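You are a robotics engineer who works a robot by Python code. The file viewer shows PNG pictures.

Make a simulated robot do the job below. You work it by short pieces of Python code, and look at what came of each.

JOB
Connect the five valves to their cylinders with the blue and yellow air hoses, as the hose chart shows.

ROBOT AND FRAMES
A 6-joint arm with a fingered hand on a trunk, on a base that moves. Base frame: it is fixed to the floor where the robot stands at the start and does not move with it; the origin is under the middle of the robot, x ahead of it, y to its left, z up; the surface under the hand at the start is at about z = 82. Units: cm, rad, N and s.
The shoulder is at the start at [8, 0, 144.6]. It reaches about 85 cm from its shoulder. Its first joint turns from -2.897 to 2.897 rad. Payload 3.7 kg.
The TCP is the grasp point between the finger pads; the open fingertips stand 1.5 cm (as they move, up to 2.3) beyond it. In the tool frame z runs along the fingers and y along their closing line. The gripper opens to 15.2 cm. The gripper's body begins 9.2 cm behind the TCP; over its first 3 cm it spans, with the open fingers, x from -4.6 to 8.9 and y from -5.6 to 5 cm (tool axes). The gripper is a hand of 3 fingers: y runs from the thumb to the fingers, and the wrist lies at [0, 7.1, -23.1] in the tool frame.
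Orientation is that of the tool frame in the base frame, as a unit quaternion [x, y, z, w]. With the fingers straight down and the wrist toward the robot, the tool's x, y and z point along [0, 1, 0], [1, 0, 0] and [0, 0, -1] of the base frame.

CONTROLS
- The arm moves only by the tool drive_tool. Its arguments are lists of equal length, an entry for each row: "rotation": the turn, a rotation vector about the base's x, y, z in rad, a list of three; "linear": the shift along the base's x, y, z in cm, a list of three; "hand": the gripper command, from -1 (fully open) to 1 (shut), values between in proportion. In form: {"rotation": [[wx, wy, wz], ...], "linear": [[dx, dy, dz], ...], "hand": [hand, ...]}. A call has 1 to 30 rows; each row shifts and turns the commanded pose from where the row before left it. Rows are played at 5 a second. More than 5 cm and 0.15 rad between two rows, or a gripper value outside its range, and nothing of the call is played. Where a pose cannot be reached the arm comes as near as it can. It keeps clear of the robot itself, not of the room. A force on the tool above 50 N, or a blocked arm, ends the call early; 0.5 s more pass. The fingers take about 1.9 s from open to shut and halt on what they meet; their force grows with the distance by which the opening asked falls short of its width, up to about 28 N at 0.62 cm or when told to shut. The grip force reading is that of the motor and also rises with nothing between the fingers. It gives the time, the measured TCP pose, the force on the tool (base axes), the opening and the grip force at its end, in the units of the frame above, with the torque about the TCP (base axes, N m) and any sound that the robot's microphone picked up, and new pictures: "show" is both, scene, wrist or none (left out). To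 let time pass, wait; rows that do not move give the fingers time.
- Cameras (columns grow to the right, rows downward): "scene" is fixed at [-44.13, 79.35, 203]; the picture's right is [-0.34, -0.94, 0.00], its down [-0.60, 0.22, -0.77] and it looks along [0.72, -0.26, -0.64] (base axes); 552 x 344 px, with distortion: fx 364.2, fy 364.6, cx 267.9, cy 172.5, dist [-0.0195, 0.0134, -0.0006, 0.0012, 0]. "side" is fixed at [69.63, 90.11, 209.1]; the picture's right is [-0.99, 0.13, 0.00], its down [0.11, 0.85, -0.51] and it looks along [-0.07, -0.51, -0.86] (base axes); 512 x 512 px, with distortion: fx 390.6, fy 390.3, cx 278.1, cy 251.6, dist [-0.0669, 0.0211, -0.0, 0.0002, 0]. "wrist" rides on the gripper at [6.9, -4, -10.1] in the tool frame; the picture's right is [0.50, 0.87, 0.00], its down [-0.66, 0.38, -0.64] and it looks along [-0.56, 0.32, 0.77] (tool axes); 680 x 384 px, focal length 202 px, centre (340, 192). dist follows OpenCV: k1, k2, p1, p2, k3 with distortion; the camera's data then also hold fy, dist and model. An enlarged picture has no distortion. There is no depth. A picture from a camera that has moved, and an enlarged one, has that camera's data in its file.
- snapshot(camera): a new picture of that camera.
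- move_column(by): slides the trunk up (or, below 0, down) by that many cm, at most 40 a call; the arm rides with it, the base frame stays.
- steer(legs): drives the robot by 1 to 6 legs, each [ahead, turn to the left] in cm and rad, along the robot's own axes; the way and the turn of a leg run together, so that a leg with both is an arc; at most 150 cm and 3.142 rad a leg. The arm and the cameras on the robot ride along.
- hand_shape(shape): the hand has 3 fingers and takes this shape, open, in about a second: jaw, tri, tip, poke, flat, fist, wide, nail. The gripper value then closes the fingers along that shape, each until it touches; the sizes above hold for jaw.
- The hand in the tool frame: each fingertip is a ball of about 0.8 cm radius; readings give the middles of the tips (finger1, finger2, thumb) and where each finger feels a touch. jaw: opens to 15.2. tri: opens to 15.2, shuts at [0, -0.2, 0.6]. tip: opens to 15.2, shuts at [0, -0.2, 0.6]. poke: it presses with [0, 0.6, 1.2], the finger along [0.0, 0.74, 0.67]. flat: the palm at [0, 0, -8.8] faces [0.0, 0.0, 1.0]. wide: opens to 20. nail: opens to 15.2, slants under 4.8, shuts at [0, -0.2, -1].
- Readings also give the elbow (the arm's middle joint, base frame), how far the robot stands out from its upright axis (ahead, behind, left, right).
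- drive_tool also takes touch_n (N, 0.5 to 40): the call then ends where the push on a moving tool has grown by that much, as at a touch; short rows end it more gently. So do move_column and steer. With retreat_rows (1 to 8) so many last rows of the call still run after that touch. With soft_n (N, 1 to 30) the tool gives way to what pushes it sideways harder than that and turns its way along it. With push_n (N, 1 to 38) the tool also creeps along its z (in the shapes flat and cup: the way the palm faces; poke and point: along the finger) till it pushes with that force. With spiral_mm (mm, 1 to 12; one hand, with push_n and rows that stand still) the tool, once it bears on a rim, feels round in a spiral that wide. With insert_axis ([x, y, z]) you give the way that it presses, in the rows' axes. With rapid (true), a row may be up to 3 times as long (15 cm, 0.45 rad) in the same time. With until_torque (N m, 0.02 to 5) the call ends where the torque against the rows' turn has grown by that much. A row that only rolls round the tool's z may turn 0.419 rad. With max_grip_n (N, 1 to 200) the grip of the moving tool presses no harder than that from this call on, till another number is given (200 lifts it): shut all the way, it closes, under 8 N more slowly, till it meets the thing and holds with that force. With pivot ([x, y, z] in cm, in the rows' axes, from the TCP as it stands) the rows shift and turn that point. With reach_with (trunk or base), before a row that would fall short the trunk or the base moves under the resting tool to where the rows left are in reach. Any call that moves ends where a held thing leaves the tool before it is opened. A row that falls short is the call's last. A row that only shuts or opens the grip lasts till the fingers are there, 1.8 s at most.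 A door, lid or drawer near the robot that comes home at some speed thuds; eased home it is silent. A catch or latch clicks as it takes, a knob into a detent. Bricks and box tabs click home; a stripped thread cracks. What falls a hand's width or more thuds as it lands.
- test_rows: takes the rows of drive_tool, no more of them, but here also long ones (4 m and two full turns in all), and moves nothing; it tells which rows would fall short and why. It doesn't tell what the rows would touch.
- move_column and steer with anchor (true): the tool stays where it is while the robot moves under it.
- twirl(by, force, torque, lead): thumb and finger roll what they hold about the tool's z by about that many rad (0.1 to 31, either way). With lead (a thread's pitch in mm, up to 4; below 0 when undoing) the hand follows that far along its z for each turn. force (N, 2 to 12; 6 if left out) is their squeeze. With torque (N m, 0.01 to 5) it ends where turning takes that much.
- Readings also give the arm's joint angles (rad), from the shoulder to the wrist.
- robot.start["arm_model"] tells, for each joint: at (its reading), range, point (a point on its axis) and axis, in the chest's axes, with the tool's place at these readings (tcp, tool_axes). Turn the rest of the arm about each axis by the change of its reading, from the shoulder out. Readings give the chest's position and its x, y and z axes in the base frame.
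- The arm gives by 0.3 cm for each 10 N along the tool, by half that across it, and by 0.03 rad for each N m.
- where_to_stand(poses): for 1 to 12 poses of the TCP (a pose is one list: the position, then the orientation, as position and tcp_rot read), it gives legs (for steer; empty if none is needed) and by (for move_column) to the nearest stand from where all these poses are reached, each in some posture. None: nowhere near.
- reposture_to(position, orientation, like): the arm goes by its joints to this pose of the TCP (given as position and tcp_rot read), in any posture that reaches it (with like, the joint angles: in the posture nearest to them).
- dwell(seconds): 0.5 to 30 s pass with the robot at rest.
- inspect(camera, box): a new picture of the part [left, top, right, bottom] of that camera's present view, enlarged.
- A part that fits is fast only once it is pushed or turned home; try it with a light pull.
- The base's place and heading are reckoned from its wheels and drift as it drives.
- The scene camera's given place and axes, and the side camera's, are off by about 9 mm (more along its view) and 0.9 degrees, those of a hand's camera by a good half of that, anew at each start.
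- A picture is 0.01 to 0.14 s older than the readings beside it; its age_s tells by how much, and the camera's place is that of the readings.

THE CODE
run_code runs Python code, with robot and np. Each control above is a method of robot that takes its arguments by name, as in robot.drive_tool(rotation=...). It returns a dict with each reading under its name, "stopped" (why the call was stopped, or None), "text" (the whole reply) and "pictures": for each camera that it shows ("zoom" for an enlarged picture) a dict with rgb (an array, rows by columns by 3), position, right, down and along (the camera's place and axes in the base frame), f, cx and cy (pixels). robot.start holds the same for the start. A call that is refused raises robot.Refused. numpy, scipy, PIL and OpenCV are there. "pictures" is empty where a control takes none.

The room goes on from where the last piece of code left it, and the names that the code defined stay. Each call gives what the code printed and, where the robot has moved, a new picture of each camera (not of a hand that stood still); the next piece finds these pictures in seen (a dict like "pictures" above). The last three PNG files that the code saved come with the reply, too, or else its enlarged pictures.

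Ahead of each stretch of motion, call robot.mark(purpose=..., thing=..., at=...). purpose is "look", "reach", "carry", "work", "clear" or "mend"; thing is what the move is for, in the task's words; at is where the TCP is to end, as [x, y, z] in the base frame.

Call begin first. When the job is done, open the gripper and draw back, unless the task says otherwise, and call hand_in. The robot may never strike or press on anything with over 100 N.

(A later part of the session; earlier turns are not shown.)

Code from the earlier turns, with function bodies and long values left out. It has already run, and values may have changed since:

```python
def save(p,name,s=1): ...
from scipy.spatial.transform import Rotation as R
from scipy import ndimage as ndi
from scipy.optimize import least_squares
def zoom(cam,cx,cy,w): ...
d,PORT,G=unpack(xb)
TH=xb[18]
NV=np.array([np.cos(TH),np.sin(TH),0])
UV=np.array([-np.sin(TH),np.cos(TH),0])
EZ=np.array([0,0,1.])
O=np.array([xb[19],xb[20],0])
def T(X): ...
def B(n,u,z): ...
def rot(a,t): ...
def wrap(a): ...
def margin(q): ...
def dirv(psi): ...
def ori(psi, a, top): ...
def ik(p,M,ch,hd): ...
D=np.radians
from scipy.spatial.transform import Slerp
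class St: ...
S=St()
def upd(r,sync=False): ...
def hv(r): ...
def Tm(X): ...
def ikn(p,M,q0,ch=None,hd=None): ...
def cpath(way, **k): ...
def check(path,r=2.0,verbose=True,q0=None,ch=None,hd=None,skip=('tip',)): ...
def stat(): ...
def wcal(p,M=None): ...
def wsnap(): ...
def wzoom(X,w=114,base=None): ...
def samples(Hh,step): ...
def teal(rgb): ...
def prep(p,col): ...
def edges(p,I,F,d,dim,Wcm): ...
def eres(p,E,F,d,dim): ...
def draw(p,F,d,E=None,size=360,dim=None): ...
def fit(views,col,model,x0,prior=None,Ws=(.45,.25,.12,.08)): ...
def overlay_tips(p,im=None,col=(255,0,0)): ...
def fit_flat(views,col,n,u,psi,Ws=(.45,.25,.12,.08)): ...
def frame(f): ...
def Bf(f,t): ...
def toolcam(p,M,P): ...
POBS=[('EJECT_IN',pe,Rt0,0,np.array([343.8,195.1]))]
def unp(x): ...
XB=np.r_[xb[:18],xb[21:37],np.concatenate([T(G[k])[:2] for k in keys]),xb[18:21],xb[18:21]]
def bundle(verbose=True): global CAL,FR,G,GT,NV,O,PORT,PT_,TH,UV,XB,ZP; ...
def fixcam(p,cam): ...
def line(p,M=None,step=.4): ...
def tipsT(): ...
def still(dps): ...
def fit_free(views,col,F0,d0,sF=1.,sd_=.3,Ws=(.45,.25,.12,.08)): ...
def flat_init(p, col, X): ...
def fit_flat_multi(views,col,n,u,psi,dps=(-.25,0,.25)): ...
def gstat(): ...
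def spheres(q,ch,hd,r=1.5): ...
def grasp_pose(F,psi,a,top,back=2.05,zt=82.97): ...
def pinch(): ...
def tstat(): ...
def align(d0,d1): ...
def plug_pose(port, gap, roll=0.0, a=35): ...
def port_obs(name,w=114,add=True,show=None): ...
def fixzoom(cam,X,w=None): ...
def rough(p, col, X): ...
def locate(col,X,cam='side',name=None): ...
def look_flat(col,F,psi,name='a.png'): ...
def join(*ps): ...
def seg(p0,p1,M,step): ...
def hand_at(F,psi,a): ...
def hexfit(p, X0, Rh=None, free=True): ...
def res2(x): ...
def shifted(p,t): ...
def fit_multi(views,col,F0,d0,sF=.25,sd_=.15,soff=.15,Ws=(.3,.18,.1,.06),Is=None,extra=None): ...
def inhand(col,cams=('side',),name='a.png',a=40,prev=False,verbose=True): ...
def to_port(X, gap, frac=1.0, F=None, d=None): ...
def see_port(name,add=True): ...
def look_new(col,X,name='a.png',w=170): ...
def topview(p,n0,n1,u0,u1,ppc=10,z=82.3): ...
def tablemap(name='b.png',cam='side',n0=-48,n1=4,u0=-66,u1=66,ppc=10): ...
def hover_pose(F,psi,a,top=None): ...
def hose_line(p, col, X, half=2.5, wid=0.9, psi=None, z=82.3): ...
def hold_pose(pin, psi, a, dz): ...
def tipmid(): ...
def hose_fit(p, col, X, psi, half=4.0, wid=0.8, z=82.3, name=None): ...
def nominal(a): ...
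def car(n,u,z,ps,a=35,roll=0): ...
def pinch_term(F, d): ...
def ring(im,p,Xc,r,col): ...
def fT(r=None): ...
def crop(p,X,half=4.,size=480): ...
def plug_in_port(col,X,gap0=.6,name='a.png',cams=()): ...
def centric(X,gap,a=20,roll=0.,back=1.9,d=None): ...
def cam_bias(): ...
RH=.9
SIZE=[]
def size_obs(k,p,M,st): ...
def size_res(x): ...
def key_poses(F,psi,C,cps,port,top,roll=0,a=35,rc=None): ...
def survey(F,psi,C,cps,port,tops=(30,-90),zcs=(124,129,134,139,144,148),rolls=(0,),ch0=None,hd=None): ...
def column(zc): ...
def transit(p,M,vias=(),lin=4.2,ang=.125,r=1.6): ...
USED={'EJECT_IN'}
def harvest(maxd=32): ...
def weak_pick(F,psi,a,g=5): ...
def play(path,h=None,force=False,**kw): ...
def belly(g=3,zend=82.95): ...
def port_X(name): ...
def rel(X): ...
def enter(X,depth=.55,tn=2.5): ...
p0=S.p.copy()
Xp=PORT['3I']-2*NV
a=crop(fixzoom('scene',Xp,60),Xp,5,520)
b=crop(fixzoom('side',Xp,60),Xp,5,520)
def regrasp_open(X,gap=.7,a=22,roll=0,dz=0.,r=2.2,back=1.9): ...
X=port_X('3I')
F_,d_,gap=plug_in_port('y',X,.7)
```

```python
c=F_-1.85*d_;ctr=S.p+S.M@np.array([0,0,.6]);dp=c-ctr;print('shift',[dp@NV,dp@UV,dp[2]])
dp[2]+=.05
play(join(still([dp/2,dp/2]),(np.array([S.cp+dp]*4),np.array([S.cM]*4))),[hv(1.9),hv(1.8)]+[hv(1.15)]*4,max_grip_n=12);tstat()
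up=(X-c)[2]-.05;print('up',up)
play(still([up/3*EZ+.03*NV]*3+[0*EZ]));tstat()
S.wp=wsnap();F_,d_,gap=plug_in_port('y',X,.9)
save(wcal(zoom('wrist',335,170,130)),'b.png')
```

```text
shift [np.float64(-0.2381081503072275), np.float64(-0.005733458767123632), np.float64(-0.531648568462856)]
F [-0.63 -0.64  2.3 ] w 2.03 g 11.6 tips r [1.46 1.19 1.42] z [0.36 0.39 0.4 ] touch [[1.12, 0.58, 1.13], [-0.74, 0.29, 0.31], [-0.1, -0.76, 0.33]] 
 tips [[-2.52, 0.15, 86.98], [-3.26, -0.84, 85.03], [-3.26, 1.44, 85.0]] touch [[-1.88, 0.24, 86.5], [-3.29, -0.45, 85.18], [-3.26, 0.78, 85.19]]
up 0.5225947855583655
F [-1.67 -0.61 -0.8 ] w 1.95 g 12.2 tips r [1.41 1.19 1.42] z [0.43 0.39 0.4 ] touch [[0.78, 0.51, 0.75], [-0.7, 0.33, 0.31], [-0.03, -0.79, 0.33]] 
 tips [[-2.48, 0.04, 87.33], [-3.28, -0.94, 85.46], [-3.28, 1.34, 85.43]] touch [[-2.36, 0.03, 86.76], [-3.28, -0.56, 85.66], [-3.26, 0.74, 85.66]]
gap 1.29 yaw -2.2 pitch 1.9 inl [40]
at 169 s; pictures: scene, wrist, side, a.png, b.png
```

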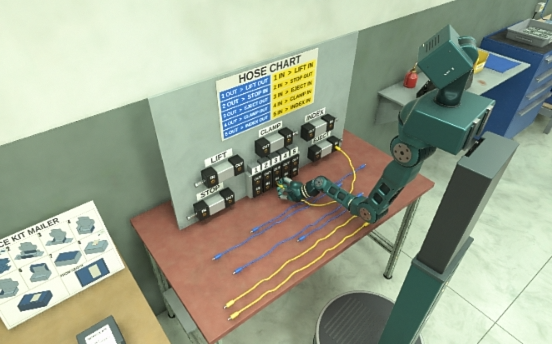

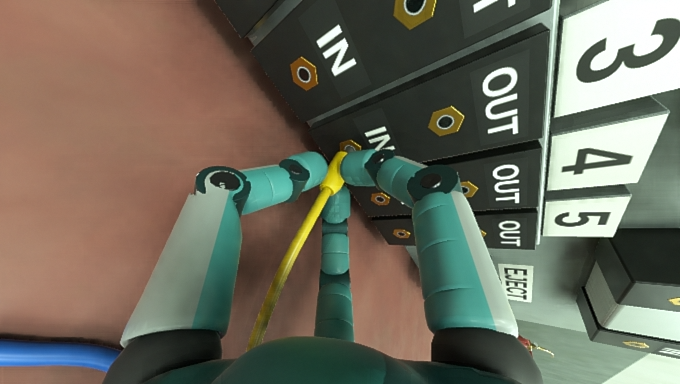

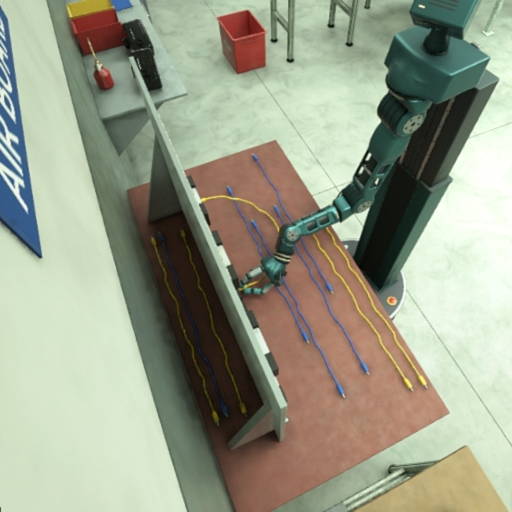

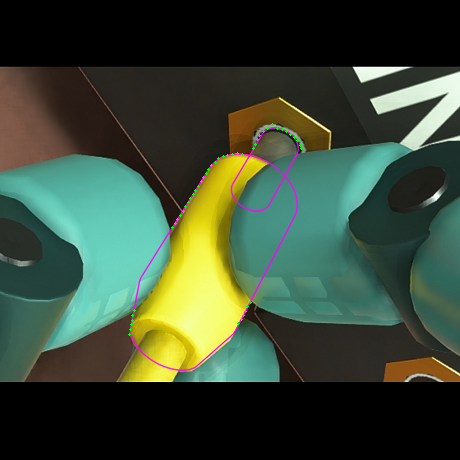

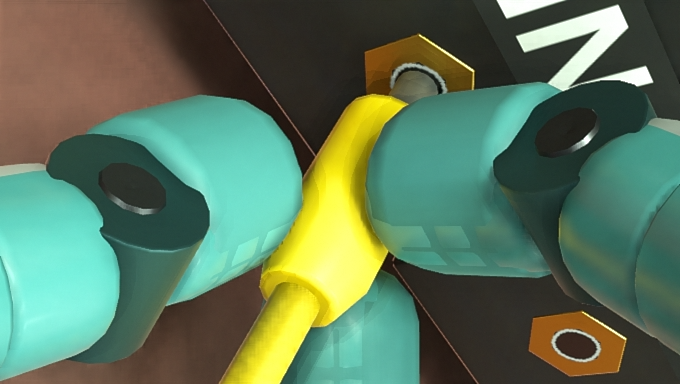

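```python
robot.mark(purpose='work',thing='yellow hose plug into valve 3 IN',at=(S.cp+1.3*NV).tolist())
p0=S.p.copy()
r=play(still([0*EZ]+[.18*NV]*3+[0*EZ]),1.0,max_grip_n=26);print(T(S.p)-T(p0),fT());gstat()
def push_home(maxd=1.9,fmax=19,first=.9):
    p0=S.p.copy();done=0;step=first
    while done<maxd-1e-6:
        n=max(1,int(round(step/.2)));r=play(still([step/n*NV]*n+[0*EZ]));done+=step;f=fT();print(' push %.2f moved %.2f'%(done,(S.p-p0)@NV),f.round(1),r.get('heard'))
        if r.get('heard') or -f[0]>fmax or r['stopped']: break
        step=min(.3,maxd-done)
    return r.get('heard')
if fT()[0]>-4: print(push_home())
tstat();S.wp=wsnap();save(wcal(zoom('wrist',335,170,130)),'b.png')
```

```text
[ 0.25 -0.01  0.17] [-5.34 -0.26  3.2 ]
F [-5.34 -0.26  3.2 ] w 2.02 g 25.7 tips r [1.24 1.23 1.29] z [0.29 0.29 0.43] touch [[0.8, 0.51, 0.81], [-0.63, 0.33, 0.15], [-0.11, -0.8, 0.38]] 
F [-5.34 -0.26  3.2 ] w 2.02 g 25.7 tips r [1.24 1.23 1.29] z [0.29 0.29 0.43] touch [[0.8, 0.51, 0.81], [-0.63, 0.33, 0.15], [-0.11, -0.8, 0.38]] 
 tips [[-2.43, 0.12, 87.4], [-3.11, -1.0, 85.68], [-3.01, 1.16, 85.56]] touch [[-2.05, 0.03, 86.93], [-3.16, -0.53, 85.94], [-2.99, 0.7, 85.75]]
at 170 s; pictures: scene, wrist, side, b.png
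```

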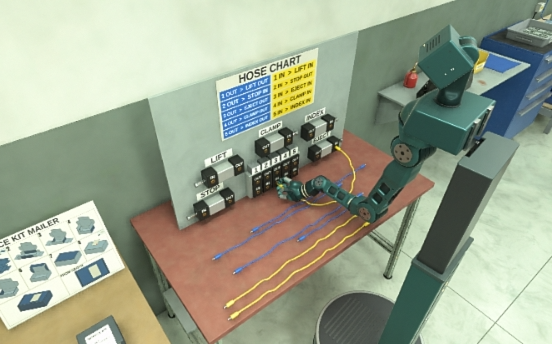

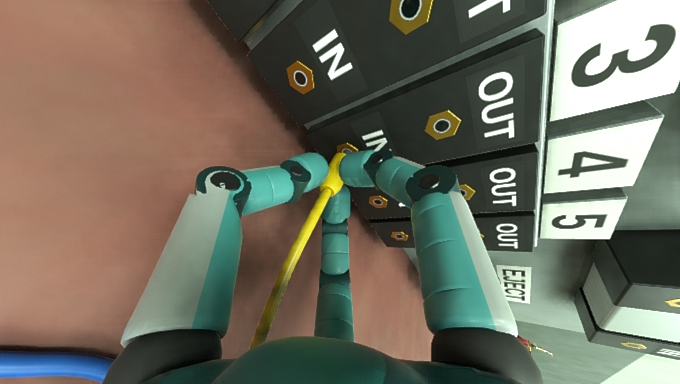

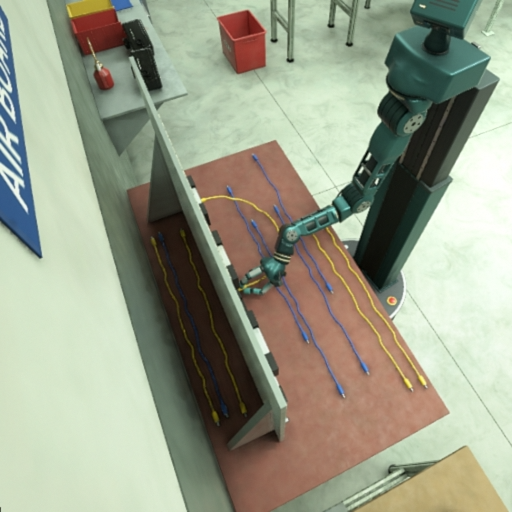

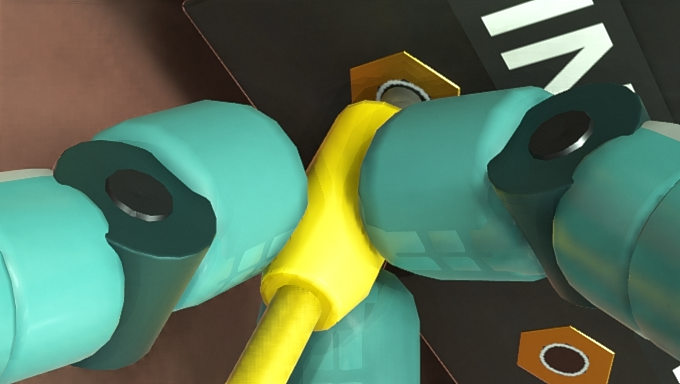

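```python
F_,d_,gap=plug_in_port('y',X,.8)
play(still([.12*EZ+.1*NV]))
print(push_home(maxd=1.7,first=.6))
tstat();S.wp=wsnap();save(wcal(zoom('wrist',335,170,130)),'b.png')
```

```text
gap 0.86 yaw -1.2 pitch 1.4 inl [26]
 push 0.60 moved 0.24 [-10.2  -0.5   4. ] None
HEARD snap
 push 0.90 moved 0.68 [-9.1 -0.2  3.8] snap
snap
F [-9.11 -0.2   3.8 ] w 2.05 g 26.4 tips r [1.24 1.23 1.29] z [0.29 0.29 0.43] touch [[0.83, 0.59, 0.83], [-0.64, 0.34, 0.18], [-0.08, -0.78, 0.3]] 
 tips [[-1.59, 0.16, 87.33], [-2.28, -0.95, 85.62], [-2.18, 1.21, 85.5]] touch [[-1.17, 0.02, 86.92], [-2.3, -0.5, 85.87], [-2.22, 0.75, 85.75]]
at 172 s; pictures: scene, wrist, side, a.png, b.png
```

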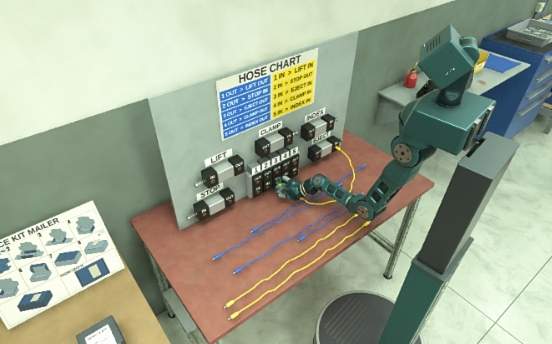

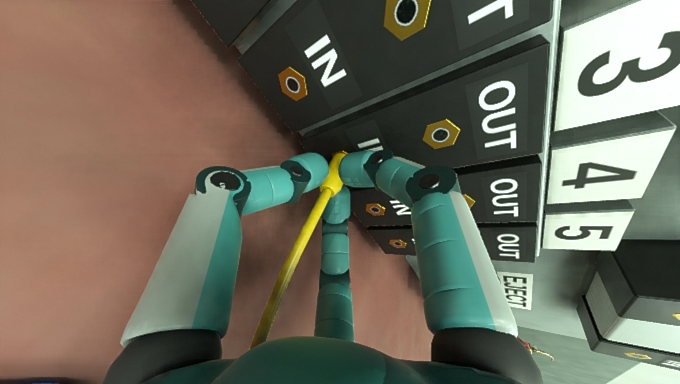

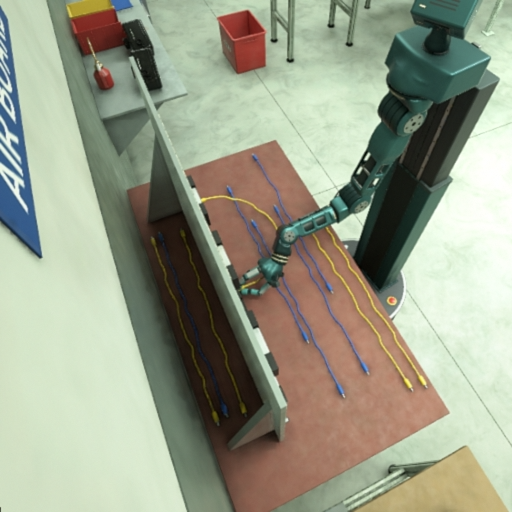

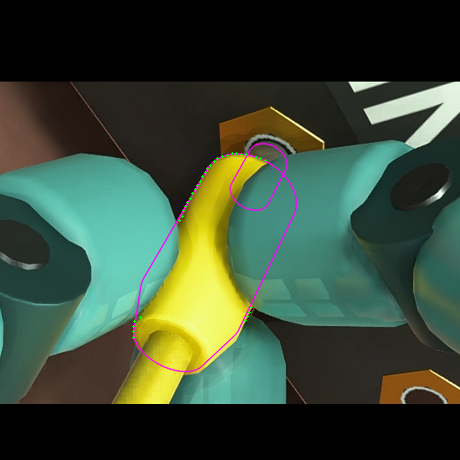

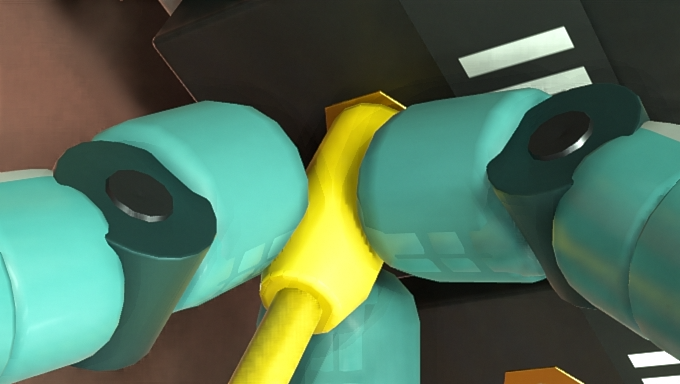

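```python
def pull_test():
    f=fT();d=(-f[0]+5)/14.;p0=S.p.copy();n=max(2,int(np.ceil(d/.3)))
    play(still([-d/n*NV+(f[2]/30*EZ+f[1]/30*UV)/n*.5]*n+[0*EZ]));f2=fT();print('pull',f2.round(1),'moved %.2f'%((S.p-p0)@NV))
    if f2[0]<2.5:
        play(still([-.25*NV,0*EZ]));f2=fT();print('pull',f2.round(1),'moved %.2f'%((S.p-p0)@NV))
    return f2[0]>2.5
def let_go(r=2.2):
    f=fT();play(still([max(0,f[0])/16*NV*.6,0*EZ,0*EZ]),[hv(1.7),hv(r),hv(r)]);gstat()
robot.mark(purpose='work',thing='yellow hose plug in valve 3 IN',at=(S.cp-1*NV).tolist())
ok=pull_test();print(ok)
if ok:
    robot.mark(purpose='clear',thing='yellow hose plug in valve 3 IN',at=S.cp.tolist())
    let_go();USED.add('3I')
    S.wp=wsnap();plug_in_port('y',X,.1)
tablemap()
```

```text
pull [6.3 0.8 0.6] moved -0.08
True
F [ 0.34  1.05 -0.4 ] w 2.7 g 0.0 tips r [2.06 2.01 2.04] z [0.59 0.59 0.6 ] touch None 
gap 0.11 yaw -0.4 pitch 0.4 inl [75]
at 175 s; pictures: scene, wrist, side, a.png, b.png
```

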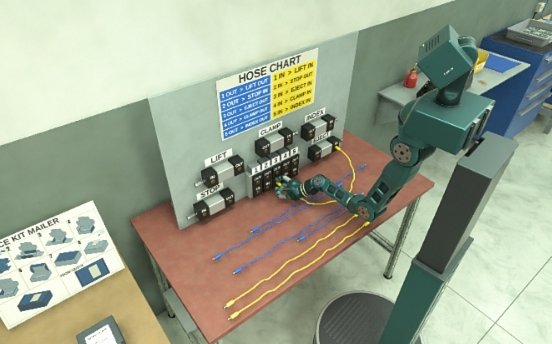

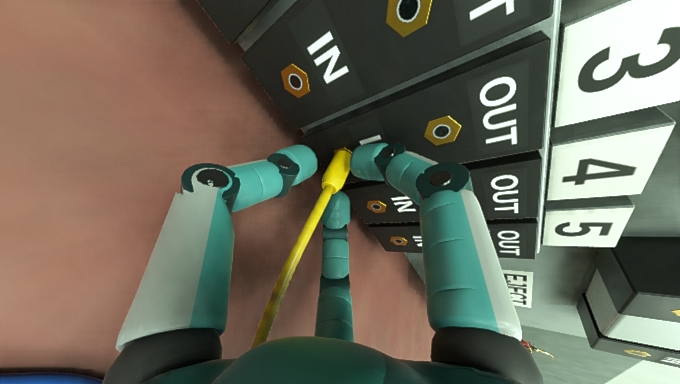

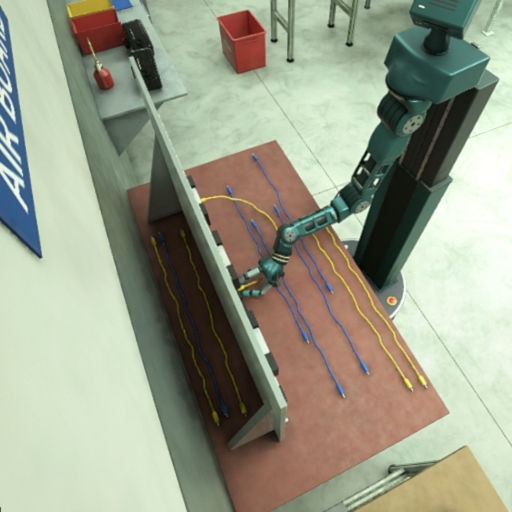

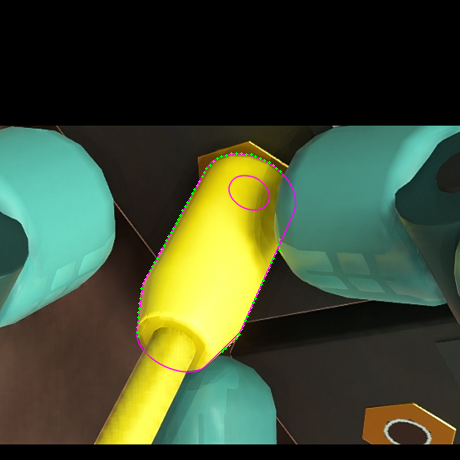

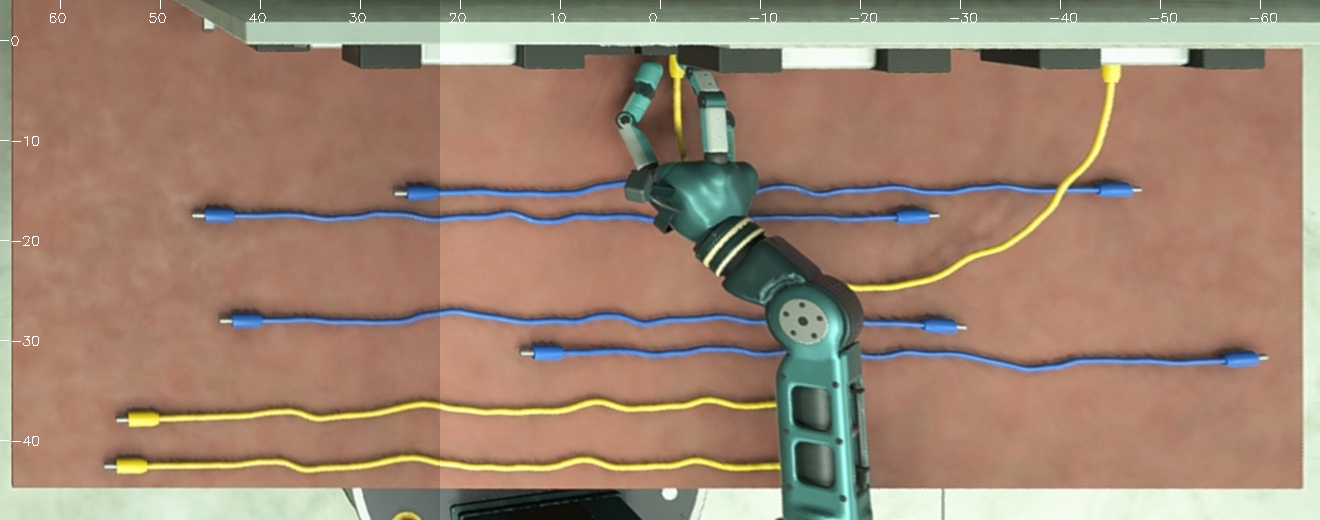

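```python
NE=-44.95
def edge_pose(u,sg,s,a=24,roll=38,m=-.38,top=None,ne=None):
    # plug along the table's front edge (sg=+1 points left), tool axis centre s cm above the plug's axis along the hand's up
    top=S.top if top is None else top;d=dirv(sg*np.pi/2);Rr=rot(d,-sg*D(roll));M=Rr@ori(sg*np.pi/2,D(a),top)
    c=B((NE if ne is None else ne)+m,u,81.96+np.sqrt(.49-min(m,0)**2))+s*(Rr@EZ)
    return c-M@np.array([0,0,.55]),M
def port_pose(port,gap,roll=0,a=24,top=None):
    top=S.top if top is None else top;M=rot(NV,D(roll))@ori(0,D(a),top);return PORT[port]-NV*(gap+1.25+1.75)-M@np.array([0,0,.55]),M
def qbest(p,M,ch,hd):
    qs=ik(p,M,ch,hd)
    return min(qs,key=lambda q:q[4]) if qs else None
def surv(K,zcs=(120,125,130,135,140,144,148),ch0=None,hd=None,tag=''):
    for zc in zcs:
        ch=(S.ch if ch0 is None else ch0).copy();ch[2]=zc;s=f'{tag} zc {zc}: '
        for p,M in K:
            q=qbest(p,M,ch,S.hd if hd is None else hd)
            s+='     far           |' if q is None else '%5.2f e%.1f %4.1f %4.1f |'%(margin(q),q[2],q[3],q[5])
        print(s)
for top in(30,-90,150):
    F=B(-36.1,-18.8,82.66);psi=D(-90)
    surv([grasp_pose(F,psi,D(35),top),edge_pose(-20,-1,0,top=top),edge_pose(-35,-1,0,top=top),port_pose('2I',0,top=top)],tag='R top%d'%top)
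for top in(30,-90,150):
    F=B(-37.7,45,82.66);psi=D(90)
    surv([grasp_pose(F,psi,D(35),top),edge_pose(42,1,0,top=top),edge_pose(25,1,0,top=top),port_pose('STOP_OUT',0,top=top)],tag='L top%d'%top)
```

```text
R top30 zc 120:  0.02 e2.5 -0.7  2.4 |-0.35 e2.3 -1.4 -2.7 | 0.28 e2.3  1.4  0.5 | 0.62 e1.9  0.5  0.9 |
R top30 zc 125:  0.18 e2.4 -0.7  2.6 |-0.31 e2.1 -1.2 -2.5 | 0.48 e2.1  1.5  0.3 | 0.75 e1.8  0.5  0.9 |
R top30 zc 130:  0.30 e2.2 -0.7  2.7 |-0.25 e1.9 -1.1 -2.3 | 0.58 e1.9  1.6  0.1 | 0.91 e1.7  0.6  0.8 |
R top30 zc 135:  0.18 e2.0 -0.7  2.8 |-0.16 e1.6 -1.0 -2.1 | 0.65 e1.6  1.7 -0.1 | 1.10 e1.5  0.6  0.6 |
R top30 zc 140:  0.04 e1.8 -0.8  3.0 |-0.06 e1.4 -0.9 -1.9 | 0.75 e1.3  1.8 -0.3 | 1.19 e1.2  0.8  0.4 |
R top30 zc 144: -0.08 e1.6 -0.8  3.1 | 0.06 e1.1 -0.8 -1.7 | 0.85 e1.1  1.8 -0.5 | 0.94 e1.0  0.9  0.2 |
R top30 zc 148: -0.06 e1.4 -0.9 -3.1 | 0.23 e0.6 -0.8 -1.6 | 0.56 e0.6  1.9 -0.8 | 0.52 e0.6  1.4 -0.3 |
R top-90 zc 120: -0.03 e2.1 -1.9 -2.0 |-0.53 e2.1 -2.0 -1.3 | 0.46 e2.1 -1.8 -0.8 | 0.81 e1.8 -1.7 -1.5 |
R top-90 zc 125: -0.08 e1.9 -1.8 -1.8 |-0.58 e1.8 -1.7 -1.0 | 0.62 e1.9 -1.8 -0.6 | 0.73 e1.6 -2.1 -1.1 |
R top-90 zc 130: -0.10 e1.7 -1.7 -1.6 |-0.59 e1.6 -1.4 -0.6 | 0.58 e1.7 -1.9 -0.5 | 0.45 e1.3 -2.4 -0.8 |
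R top-90 zc 135: -0.11 e1.5 -1.5 -1.4 |-0.53 e1.3 -1.1 -0.3 | 0.52 e1.4 -1.9 -0.3 | 0.28 e1.1 -2.6 -0.5 |
R top-90 zc 140: -0.09 e1.2 -1.4 -1.1 |-0.41 e1.0 -0.9  0.1 | 0.45 e1.0 -1.9 -0.1 | 0.15 e0.5 -2.7 -0.3 |
R top-90 zc 144: -0.04 e0.9 -1.3 -0.9 |-0.11 e0.3 -0.7  0.4 | 0.36 e0.6 -1.9  0.2 |     far           |
R top-90 zc 148:      far           |     far           |     far           |     far           |
R top150 zc 120: -0.80 e2.2 -1.2  0.0 |-0.33 e2.5 -0.6  1.4 | 0.06 e2.5 -0.5  0.2 | 0.34 e1.8 -0.9 -0.5 |
R top150 zc 125: -0.68 e2.1 -0.8  0.5 |-0.15 e2.4 -0.5  1.5 | 0.23 e2.3 -0.5  0.3 | 0.45 e1.7 -0.9 -0.4 |
R top150 zc 130: -0.53 e1.9 -0.6  0.7 | 0.02 e2.2 -0.5  1.6 | 0.42 e2.1 -0.5  0.4 | 0.57 e1.5 -0.9 -0.2 |
R top150 zc 135: -0.36 e1.7 -0.4  0.8 | 0.17 e2.0 -0.4  1.7 | 0.63 e1.9 -0.5  0.5 | 0.70 e1.3 -0.9 -0.1 |
R top150 zc 140: -0.19 e1.5 -0.4  0.9 | 0.33 e1.7 -0.4  1.8 | 0.70 e1.7 -0.6  0.6 | 0.83 e1.0 -1.0  0.1 |
R top150 zc 144: -0.03 e1.3 -0.3  1.0 | 0.46 e1.5 -0.4  1.9 | 0.76 e1.5 -0.7  0.7 | 0.65 e0.7 -1.1  0.4 |
R top150 zc 148:  0.14 e1.1 -0.3  1.1 | 0.60 e1.3 -0.4  1.9 | 0.84 e1.3 -0.8  0.8 |     far           |
L top30 zc 120:  0.08 e1.7  0.9  0.5 | 0.47 e2.1  0.2  0.2 | 0.09 e2.5  0.4 -0.1 | 0.80 e1.6  0.1  1.4 |
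L top30 zc 125:  0.19 e1.6  0.8  0.3 | 0.65 e1.9  0.2  0.2 | 0.26 e2.3  0.4 -0.2 | 0.96 e1.5  0.1  1.3 |
L top30 zc 130:  0.32 e1.4  0.8  0.2 | 0.82 e1.7  0.3  0.1 | 0.45 e2.1  0.4 -0.2 | 1.14 e1.4  0.1  1.3 |
L top30 zc 135:  0.46 e1.2  0.8  0.1 | 1.02 e1.5  0.3  0.1 | 0.65 e1.9  0.5 -0.3 | 1.15 e1.2  0.1  1.3 |
L top30 zc 140:  0.62 e0.9  0.8 -0.1 | 1.19 e1.3  0.3  0.0 | 0.75 e1.7  0.5 -0.4 | 0.88 e0.9  0.2  1.2 |
L top30 zc 144:  0.49 e0.5  0.9 -0.3 | 1.01 e1.0  0.4 -0.1 | 0.81 e1.5  0.6 -0.6 | 0.50 e0.5  0.4  1.0 |
L top30 zc 148:      far           | 0.63 e0.7  0.6 -0.4 | 0.89 e1.2  0.7 -0.7 |     far           |
L top-90 zc 120:  0.76 e1.8  1.3  2.0 | 0.76 e1.8  1.8  0.7 | 0.47 e2.1  1.8  0.8 | 1.10 e1.3 -1.8 -1.6 |
L top-90 zc 125:  0.93 e1.6  1.5  1.7 | 0.79 e1.6  2.1  0.4 | 0.65 e1.9  1.9  0.6 | 0.93 e1.1 -1.9 -1.3 |
L top-90 zc 130:  1.07 e1.4  1.8  1.4 | 0.59 e1.3  2.3  0.2 | 0.71 e1.6  1.9  0.4 | 0.77 e0.9 -2.1 -1.1 |
L top-90 zc 135:  0.83 e1.2  2.0  1.0 | 0.43 e1.0  2.4 -0.1 | 0.68 e1.4  2.0  0.2 |     far           |
L top-90 zc 140:  0.60 e0.8  2.3  0.7 | 0.28 e0.3  2.6 -0.4 | 0.58 e1.0  2.0  0.0 |     far           |
L top-90 zc 144:      far           |     far           | 0.44 e0.5  2.1 -0.2 |     far           |
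L top-90 zc 148:      far           |     far           |     far           |     far           |
L top150 zc 120:  0.53 e2.0 -0.4 -1.2 | 0.70 e1.9 -1.3 -0.7 | 0.31 e2.3 -1.4 -0.6 | 0.20 e1.2 -1.0 -0.1 |
L top150 zc 125:  0.70 e1.8 -0.4 -1.2 | 0.88 e1.7 -1.4 -0.5 | 0.51 e2.1 -1.5 -0.4 | 0.30 e1.0 -0.9  0.0 |
L top150 zc 130:  0.87 e1.7 -0.4 -1.1 | 1.02 e1.5 -1.5 -0.3 | 0.65 e1.8 -1.6 -0.2 | 0.42 e0.8 -0.9  0.2 |
L top150 zc 135:  1.04 e1.5 -0.4 -1.0 | 1.02 e1.2 -1.6 -0.0 | 0.71 e1.6 -1.7  0.1 |     far           |
L top150 zc 140:  1.22 e1.3 -0.5 -0.9 | 0.77 e0.8 -1.8  0.3 | 0.80 e1.3 -1.8  0.3 |     far           |
L top150 zc 144:  1.00 e1.0 -0.6 -0.7 |     far           | 0.88 e1.0 -1.9  0.5 |     far           |
L top150 zc 148:  0.65 e0.7 -0.9 -0.4 |     far           | 0.47 e0.5 -2.0  0.8 |     far           |
at 175 s; pictures: none, as the robot has not moved
```

```python
def dense(K,lin=2.5,ang=.08):
    P=[K[0][0]];Ms=[K[0][1]]
    for (p0,M0),(p1,M1) in zip(K[:-1],K[1:]):
        n=max(1,int(np.ceil(max(np.linalg.norm(p1-p0)/lin,R.from_matrix(M1@M0.T).magnitude()/ang))));t=np.arange(1,n+1)/n
        P+=list(p0+np.outer(t,p1-p0));Ms+=list(Slerp([0,1],R.from_matrix([M0,M1]))(t).as_matrix())
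    return np.array(P),np.array(Ms)
def follow(path,zc,ch0=None,hd=None,q0=None):
    ch=(S.ch if ch0 is None else ch0).copy();ch[2]=zc;hd=S.hd if hd is None else hd;out=[]
    starts=ik(path[0][0],path[1][0],ch,hd) if q0 is None else [q0]
    for q in starts:
        qs=q.copy();mm=margin(q);st=0;el=q[2];ok=True
        if mm<-.05: continue
        for p,M in zip(*path):
            q2=ikn(p,M,q,ch,hd)
            if q2 is None: ok=False;break
            st=max(st,np.abs(q2-q).max());q=q2;mm=min(mm,margin(q));el=min(el,q[2])
            if mm<-.1 or st>1.5: ok=False;break
        if ok: out.append((round(float(min(mm,el-.3)),2),round(float(st),2),qs,q))
    return out
def seq(F,psi,ue,sg,port,top,roll=0):
    pg,Mg=grasp_pose(F,psi,D(35),top);pe,Me=edge_pose(ue,sg,0,top=top);pp,Mp=port_pose(port,3,roll,top=top)
    return [(pg+3*EZ,Mg),(pg,Mg),(pg+1.5*EZ,Mg),(pe+2*EZ,Me),(pe,Me),(pe+4*EZ,Me),(pp,Mp),port_pose(port,-1.3,roll,top=top)]
def options(F,psi,sg,port,ues,tops=(30,-90,150),zcs=(125,130,135,140,144,148),roll=0,ch0=None,hd=None):
    for top in tops:
        for ue in ues:
            path=dense(seq(F,psi,ue,sg,port,top,roll));s=''
            for zc in zcs:
                for o in follow(path,zc,ch0,hd):
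                    if o[0]>0 and o[1]<.5: s+=' zc%d m%.2f st%.2f q4 %.1f>%.1f;'%(zc,o[0],o[1],o[2][4],o[3][4])
            if s: print('top',top,'ue',ue,s)
import time;t0=time.time()
print('y2 R');options(B(-36.1,-18.8,82.66),D(-90),-1,'2I',(-12,-18,-24,-30,-36))
print('y2 L');options(B(-37.7,53.2,82.66),D(90),1,'STOP_OUT',(50,42));print(time.time()-t0,S.q)
```

```text
y2 R
y2 L
top 30 ue 50  zc125 m0.30 st0.08 q4 -1.7>-1.0; zc130 m0.42 st0.09 q4 -1.6>-0.8; zc135 m0.40 st0.12 q4 -1.4>-0.7;
top 30 ue 42  zc125 m0.30 st0.13 q4 -1.7>-1.0; zc130 m0.42 st0.14 q4 -1.6>-0.8; zc135 m0.40 st0.18 q4 -1.4>-0.7;
top 150 ue 50  zc125 m0.22 st0.12 q4 -1.3>-1.7; zc130 m0.33 st0.16 q4 -1.2>-1.5;
top 150 ue 42  zc125 m0.22 st0.12 q4 -1.3>-1.7; zc130 m0.33 st0.16 q4 -1.2>-1.5;
0.5348680019378662 [ 0.13  0.15  1.33  0.81 -0.87  0.34]
at 175 s; pictures: none, as the robot has not moved
```

```python
HD0=np.arctan2(NV[1],NV[0])
def stand(n,u,h=0): return B(n,u,140.),HD0+D(h)
print(T(S.ch),np.degrees(S.hd-HD0))
for n,u in((-65,-7.75),(-72,-7.75),(-80,-7.75),(-65,5),(-65,15),(-65,22),(-70,10),(-70,18)):
    ch,hd=stand(n,u,0);print('== stand',n,u)
    print(' y2R');options(B(-36.1,-18.8,82.66),D(-90),-1,'2I',(-18,-26),tops=(30,-90),ch0=ch,hd=hd,zcs=(120,125,130,135,140,144))
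    print(' y2L');options(B(-37.7,53.2,82.66),D(90),1,'STOP_OUT',(50,),tops=(30,-90),ch0=ch,hd=hd,zcs=(120,125,130,135,140,144))
```

```text
[-64.8   -7.26 137.33] 7.439932261176098
== stand -65 -7.75
 y2R
 y2L
top 30 ue 50  zc120 m0.22 st0.08 q4 -1.8>-1.2; zc125 m0.34 st0.09 q4 -1.7>-1.0; zc130 m0.47 st0.10 q4 -1.5>-0.8; zc135 m0.18 st0.17 q4 -1.4>-0.6;
== stand -72 -7.75
 y2R
 y2L
top 30 ue 50  zc120 m0.24 st0.12 q4 -1.8>-1.0; zc125 m0.36 st0.14 q4 -1.6>-0.9;
== stand -80 -7.75
 y2R
top -90 ue -26  zc120 m0.05 st0.15 q4 -1.9>-0.4; zc125 m0.01 st0.23 q4 -1.9>-0.7;
 y2L
== stand -65 5
 y2R
top 30 ue -26  zc125 m0.07 st0.31 q4 -1.4>-1.4; zc130 m0.23 st0.39 q4 -1.2>-1.2;
top -90 ue -18  zc120 m0.11 st0.20 q4 -1.6>-0.0;
top -90 ue -26  zc120 m0.28 st0.20 q4 -1.6>-0.0;
 y2L
top 30 ue 50  zc125 m0.07 st0.08 q4 -1.9>-1.2; zc130 m0.18 st0.08 q4 -1.8>-1.0; zc135 m0.31 st0.09 q4 -1.7>-0.8; zc140 m0.45 st0.10 q4 -1.6>-0.6; zc144 m0.47 st0.13 q4 -1.4>-0.5;
== stand -65 15
 y2R
top 30 ue -18  zc120 m0.07 st0.18 q4 -1.6>-1.6; zc125 m0.20 st0.19 q4 -1.4>-1.5; zc130 m0.36 st0.21 q4 -1.2>-1.4; zc135 m0.53 st0.24 q4 -1.0>-1.3; zc140 m0.70 st0.29 q4 -0.8>-1.1; zc144 m0.36 st0.34 q4 -0.7>-1.0;
top 30 ue -26  zc120 m0.07 st0.15 q4 -1.6>-1.6; zc125 m0.20 st0.16 q4 -1.4>-1.5; zc130 m0.36 st0.18 q4 -1.2>-1.4; zc135 m0.53 st0.21 q4 -1.0>-1.3; zc140 m0.70 st0.25 q4 -0.8>-1.1; zc144 m0.36 st0.32 q4 -0.7>-1.0;
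 y2L
top 30 ue 50  zc135 m0.11 st0.11 q4 -1.9>-1.0; zc140 m0.25 st0.11 q4 -1.8>-0.8; zc144 m0.36 st0.12 q4 -1.6>-0.7;
== stand -65 22
 y2R
top 30 ue -18  zc120 m0.24 st0.14 q4 -1.6>-1.7; zc125 m0.35 st0.15 q4 -1.4>-1.6; zc130 m0.46 st0.16 q4 -1.2>-1.5; zc135 m0.58 st0.18 q4 -1.0>-1.3; zc140 m0.46 st0.20 q4 -0.9>-1.2;
top 30 ue -26  zc120 m0.24 st0.12 q4 -1.6>-1.7; zc125 m0.35 st0.13 q4 -1.4>-1.6; zc130 m0.46 st0.15 q4 -1.2>-1.5; zc135 m0.58 st0.17 q4 -1.0>-1.3; zc140 m0.46 st0.19 q4 -0.9>-1.2;
 y2L
top 30 ue 50  zc140 m0.10 st0.13 q4 -1.9>-1.0; zc144 m0.21 st0.13 q4 -1.8>-0.8;
== stand -70 10
 y2R
top 30 ue -18  zc120 m0.07 st0.34 q4 -1.6>-1.5; zc125 m0.24 st0.39 q4 -1.4>-1.4; zc130 m0.39 st0.47 q4 -1.2>-1.2;
top 30 ue -26  zc120 m0.11 st0.20 q4 -1.6>-1.5; zc125 m0.24 st0.24 q4 -1.4>-1.4; zc130 m0.39 st0.28 q4 -1.2>-1.2; zc135 m0.56 st0.36 q4 -1.0>-1.1;
 y2L
top 30 ue 50  zc130 m0.06 st0.10 q4 -2.0>-1.0; zc135 m0.18 st0.11 q4 -1.8>-0.9; zc140 m0.32 st0.12 q4 -1.7>-0.7; zc144 m0.42 st0.17 q4 -1.6>-0.5;
== stand -70 18
 y2R
top 30 ue -18  zc120 m0.21 st0.19 q4 -1.6>-1.6; zc125 m0.36 st0.21 q4 -1.4>-1.4; zc130 m0.51 st0.23 q4 -1.2>-1.3; zc135 m0.63 st0.27 q4 -1.0>-1.2; zc140 m0.11 st0.32 q4 -0.8>-1.0;
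top 30 ue -26  zc120 m0.25 st0.15 q4 -1.6>-1.6; zc125 m0.37 st0.17 q4 -1.4>-1.4; zc130 m0.51 st0.19 q4 -1.2>-1.3; zc135 m0.63 st0.22 q4 -1.0>-1.2; zc140 m0.11 st0.29 q4 -0.8>-1.0;
 y2L
top 30 ue 50  zc135 m0.02 st0.11 q4 -2.0>-1.0; zc140 m0.15 st0.12 q4 -1.9>-0.8; zc144 m0.28 st0.15 q4 -1.7>-0.7;
at 175 s; pictures: none, as the robot has not moved
```

```python
print(FR,len(XB),len(POBS),len(SIZE),O,NV,RH);print(S.r['robot x, y, heading'],T(np.r_[S.r['robot x, y, heading'][:2],0]))
```

```text
[[ 0.31 77.67 31.16]
 [ 0.31 77.53 30.93]] 68 9 5 [77.53 30.93  0.  ] [0.95 0.31 0.  ] 0.9
[18.53, 4.05, 0.444] [-64.42  -7.33   0.  ]
at 175 s; pictures: none, as the robot has not moved
```

```python
def robT():
    x,y,h=S.r['robot x, y, heading'];t=T([x,y,0]);return t[0],t[1],np.degrees(wrap(h-TH))
def drive(legs,**kw):
    global XB
    a=S.r['robot x, y, heading'];c0=S.ch.copy();h0=S.hd;p0=S.p.copy();off=S.cp-S.p
    r=robot.steer(legs=[[float(x),float(y)] for x,y in legs],**kw);upd(r,True)
    if r['stopped']: print('STOP',r['stopped'])
    XB=np.r_[XB,XB[-3:]];S.st=(len(XB)-62)//3-1;bundle(False);print('robot',np.round(robT(),1));return r
def rel_pose(p,M,ch1,hd1):
    # the pose that the arm must have now so that it has (p,M) at the stand (ch1,hd1)
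    A=rot(EZ,S.hd-hd1);d=p-ch1;d[2]=0;q=S.ch+A@d;q[2]=p[2];return q,A@M
F,psi=B(-36.1,-18.8,82.66),D(-90)
ch1,hd1=stand(-63.6,11.8,28)
print(robT());options(F,psi,-1,'2I',(-18,-22),tops=(30,),ch0=ch1,hd=hd1,zcs=(133,137.4,141))
options(B(-42.5,-17.6,82.66),psi,-1,'1I',(-18,-22),tops=(30,),ch0=ch1,hd=hd1,zcs=(133,137.4,141))
options(B(-37.7,53.2,82.66),D(90),1,'STOP_OUT',(50,),tops=(30,),ch0=ch1,hd=hd1,zcs=(133,137.4,141,144))
ph,Mh=hover_pose(F,psi,D(35));pr,Mr=rel_pose(ph+8*EZ,Mh,ch1,hd1);print(T(pr))
v1=(S.cp-3.5*NV+2.5*EZ,S.cM);v2=(S.cp-9*NV+8*EZ-2*UV,rot(EZ,D(-10))@S.cM)
path,o=transit(pr,Mr,vias=[v1,v2]);print(Tm(path[0])[::2].round(0).tolist())
```

```text
(np.float64(-64.42237670955959), np.float64(-7.332388676521718), np.float64(7.4399322611760885))
top 30 ue -18  zc133 m0.46 st0.22 q4 -1.1>-1.3; zc137 m0.62 st0.24 q4 -0.9>-1.2; zc141 m0.65 st0.28 q4 -0.8>-1.1;
top 30 ue -22  zc133 m0.46 st0.20 q4 -1.1>-1.3; zc137 m0.62 st0.23 q4 -0.9>-1.2; zc141 m0.65 st0.26 q4 -0.8>-1.1;
top 30 ue -18  zc133 m0.35 st0.16 q4 -1.1>-1.2; zc137 m0.52 st0.18 q4 -0.9>-1.1; zc141 m0.66 st0.19 q4 -0.8>-1.0;
top 30 ue -22  zc133 m0.35 st0.15 q4 -1.1>-1.2; zc137 m0.52 st0.17 q4 -0.9>-1.1; zc141 m0.66 st0.19 q4 -0.8>-1.0;
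top 30 ue 50  zc133 m0.06 st0.11 q4 -2.0>-1.1; zc137 m0.17 st0.11 q4 -1.8>-0.9; zc141 m0.27 st0.12 q4 -1.7>-0.8; zc144 m0.36 st0.12 q4 -1.7>-0.7;
[-48.78 -42.87  94.96]
rows 20 joint margin 0.32 max step 0.21 clear (3.2, 'finger', 'table', 0) end q [ 1.28 -0.24  2.24  0.09 -1.21  1.53]
  low 87.3 n max -3.3
[[-3.0, 0.0, 87.0], [-8.0, -1.0, 92.0], [-12.0, -5.0, 95.0], [-14.0, -12.0, 96.0], [-18.0, -19.0, 96.0], [-22.0, -26.0, 96.0], [-27.0, -32.0, 96.0], [-34.0, -37.0, 96.0], [-41.0, -41.0, 95.0], [-47.0, -43.0, 95.0]]
at 175 s; pictures: none, as the robot has not moved
```

```python
robot.mark(purpose='clear',thing='yellow hose in valve 3 IN',at=pr.tolist())
n=len(path[0]);play(path,[hv(2.2)]*6+[hv(1.62)]*(n-6));stat()
n0,u0,h0=robT();dn,du=-63.6-n0,11.8-u0;a=np.degrees(np.arctan2(du,dn))
robot.mark(purpose='reach',thing='yellow hose plug',at=(ph+8*EZ).tolist())
drive([[0,D(a-h0)],[np.hypot(dn,du),0],[0,D(28-a)]]);stat()
tablemap();S.wp=wsnap()
```

```text
T [-49.26 -42.76  94.62] err [-0.48 -0.05 -0.34] 0.007 F [ 0.67 -0.22 -0.4 ] q [ 1.31 -0.25  2.24  0.12 -1.2   1.5 ] zc 137.33 tips r [1.66 1.6  1.7 ] z [0.65 0.66 0.53] grip 0.1 
robot [-63.3  10.9  28.7]
T [-36.38 -16.44  94.6 ] err [0. 0. 0.] 0.000 F [-0.44 -0.7   0.3 ] q [ 1.31 -0.25  2.24  0.11 -1.2   1.51] zc 137.5 tips r [1.66 1.6  1.7 ] z [0.65 0.66 0.53] grip 0.0
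at 187 s; pictures: scene, wrist, side, b.png
```

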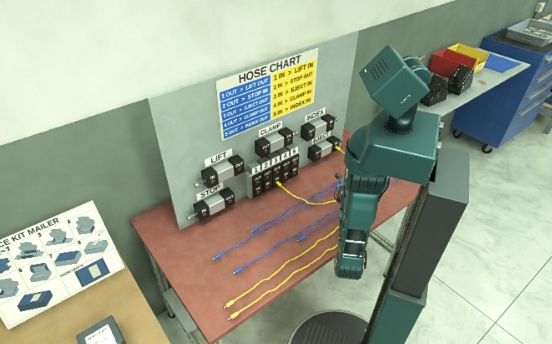

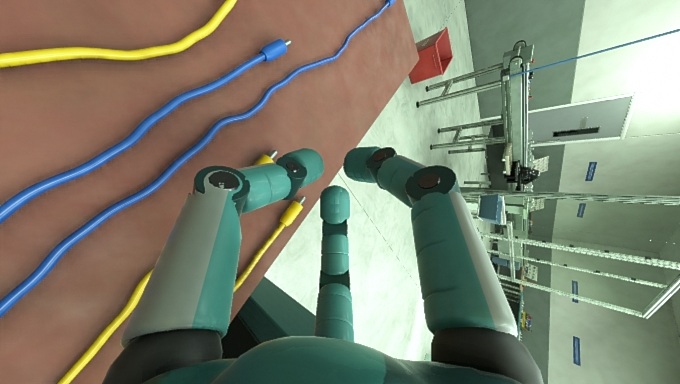

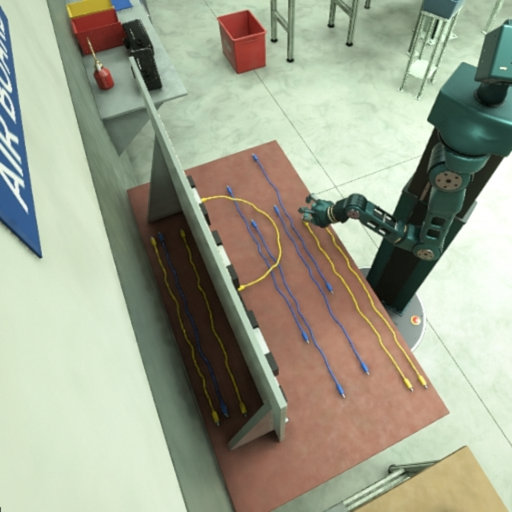

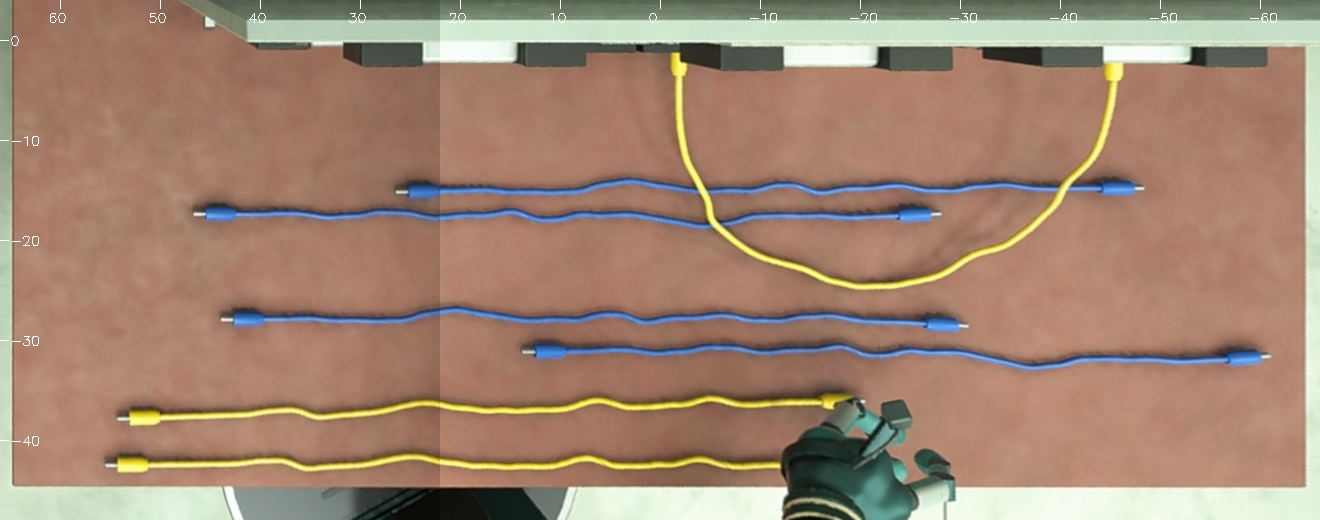

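```python
def edge_fit(p,u0,u1,name=None):
    ppc=20;tv=topview(p,-48,-42,u0,u1,ppc,z=81.96).astype(float);sig=tv[...,0]-tv[...,1];tl=ndi.binary_dilation(teal(tv.astype(np.uint8))|(tv.sum(2)<20),iterations=3)
    s=ndi.gaussian_filter1d(sig,1,axis=0);g=-np.gradient(s,axis=0);pts=[]
    for c in range(0,tv.shape[1],3):
        j=g[20:-20,c].argmax()+20
        if g[j,c]>2 and 15<s[j-8,c]<90 and s[j+8,c]<12 and not tl[j-10:j+10,c].any(): 
            w=g[j-3:j+4,c].clip(0);pts.append((u1-c/ppc,-42-(j+(w*np.arange(-3,4)).sum()/w.sum())/ppc))
    if name: save(tv.astype(np.uint8),name,2)
    if len(pts)<8: return None
    pts=np.array(pts);um=np.median(pts[:,0]);x=least_squares(lambda x:np.r_[(pts[:,1]-x[0]-x[1]*(pts[:,0]-um))/.04,x[1]/.02],[np.median(pts[:,1]),0],loss='cauchy').x
    print('edge n %.2f at u %.1f slope %.3f pts %d'%(x[0],um,x[1],len(pts)),pts[:,0].min().round(1),pts[:,0].max().round(1));return x[0],x[1],um
S.wp=wsnap();edge_fit(wcal(S.wp),-40,-10,'b.png')
edge_fit(wcal(wzoom(B(-45,-26,82),200)),-36,-18)
F3,psi3=look_new('y',B(-42.5,-16.1,82.66),name='c.png')
F,psi,_=locate('y',B(-36.1,-17.3,82.66))
ph,Mh=hover_pose(F,psi,D(35))
robot.mark(purpose='reach',thing='yellow hose plug',at=ph.tolist())
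path=cpath([(ph,Mh)],lin=3,ang=.1);check(path,1.6);play(path);stat()
F,psi=look_flat('y',F,psi);edge_fit(wcal(S.wp),-45,-18)
```

```text
edge n -44.61 at u -20.4 slope 0.002 pts 140 -39.8 -10.0
edge n -44.69 at u -25.9 slope 0.001 pts 61 -35.8 -18.0
wrist F [-42.14 -17.93] yaw -89.1 inl 112
side F [-35.87 -18.83] yaw -87.8 e 0.55
rows 5 joint margin 0.36 max step 0.10 clear (4.0, 'finger', 'table', 4) end q [ 1.3  -0.29  1.97  0.15 -0.9   1.44]
T [-35.87 -15.8   86.91] err [ 0.07  0.17 -0.05] 0.006 F [-0.32  0.31 -0.5 ] q [ 1.29 -0.29  1.96  0.13 -0.9   1.46] zc 137.5 tips r [1.66 1.6  1.7 ] z [0.65 0.66 0.53] grip 0.1 
flat [-35.67 -19.07] yaw -88.4 shift [ 0.2  -0.25] inl 40 e 0.32
edge n -44.50 at u -34.3 slope -0.001 pts 136 -44.8 -18.0
at 189 s; pictures: scene, wrist, side, b.png, c.png, a.png
```

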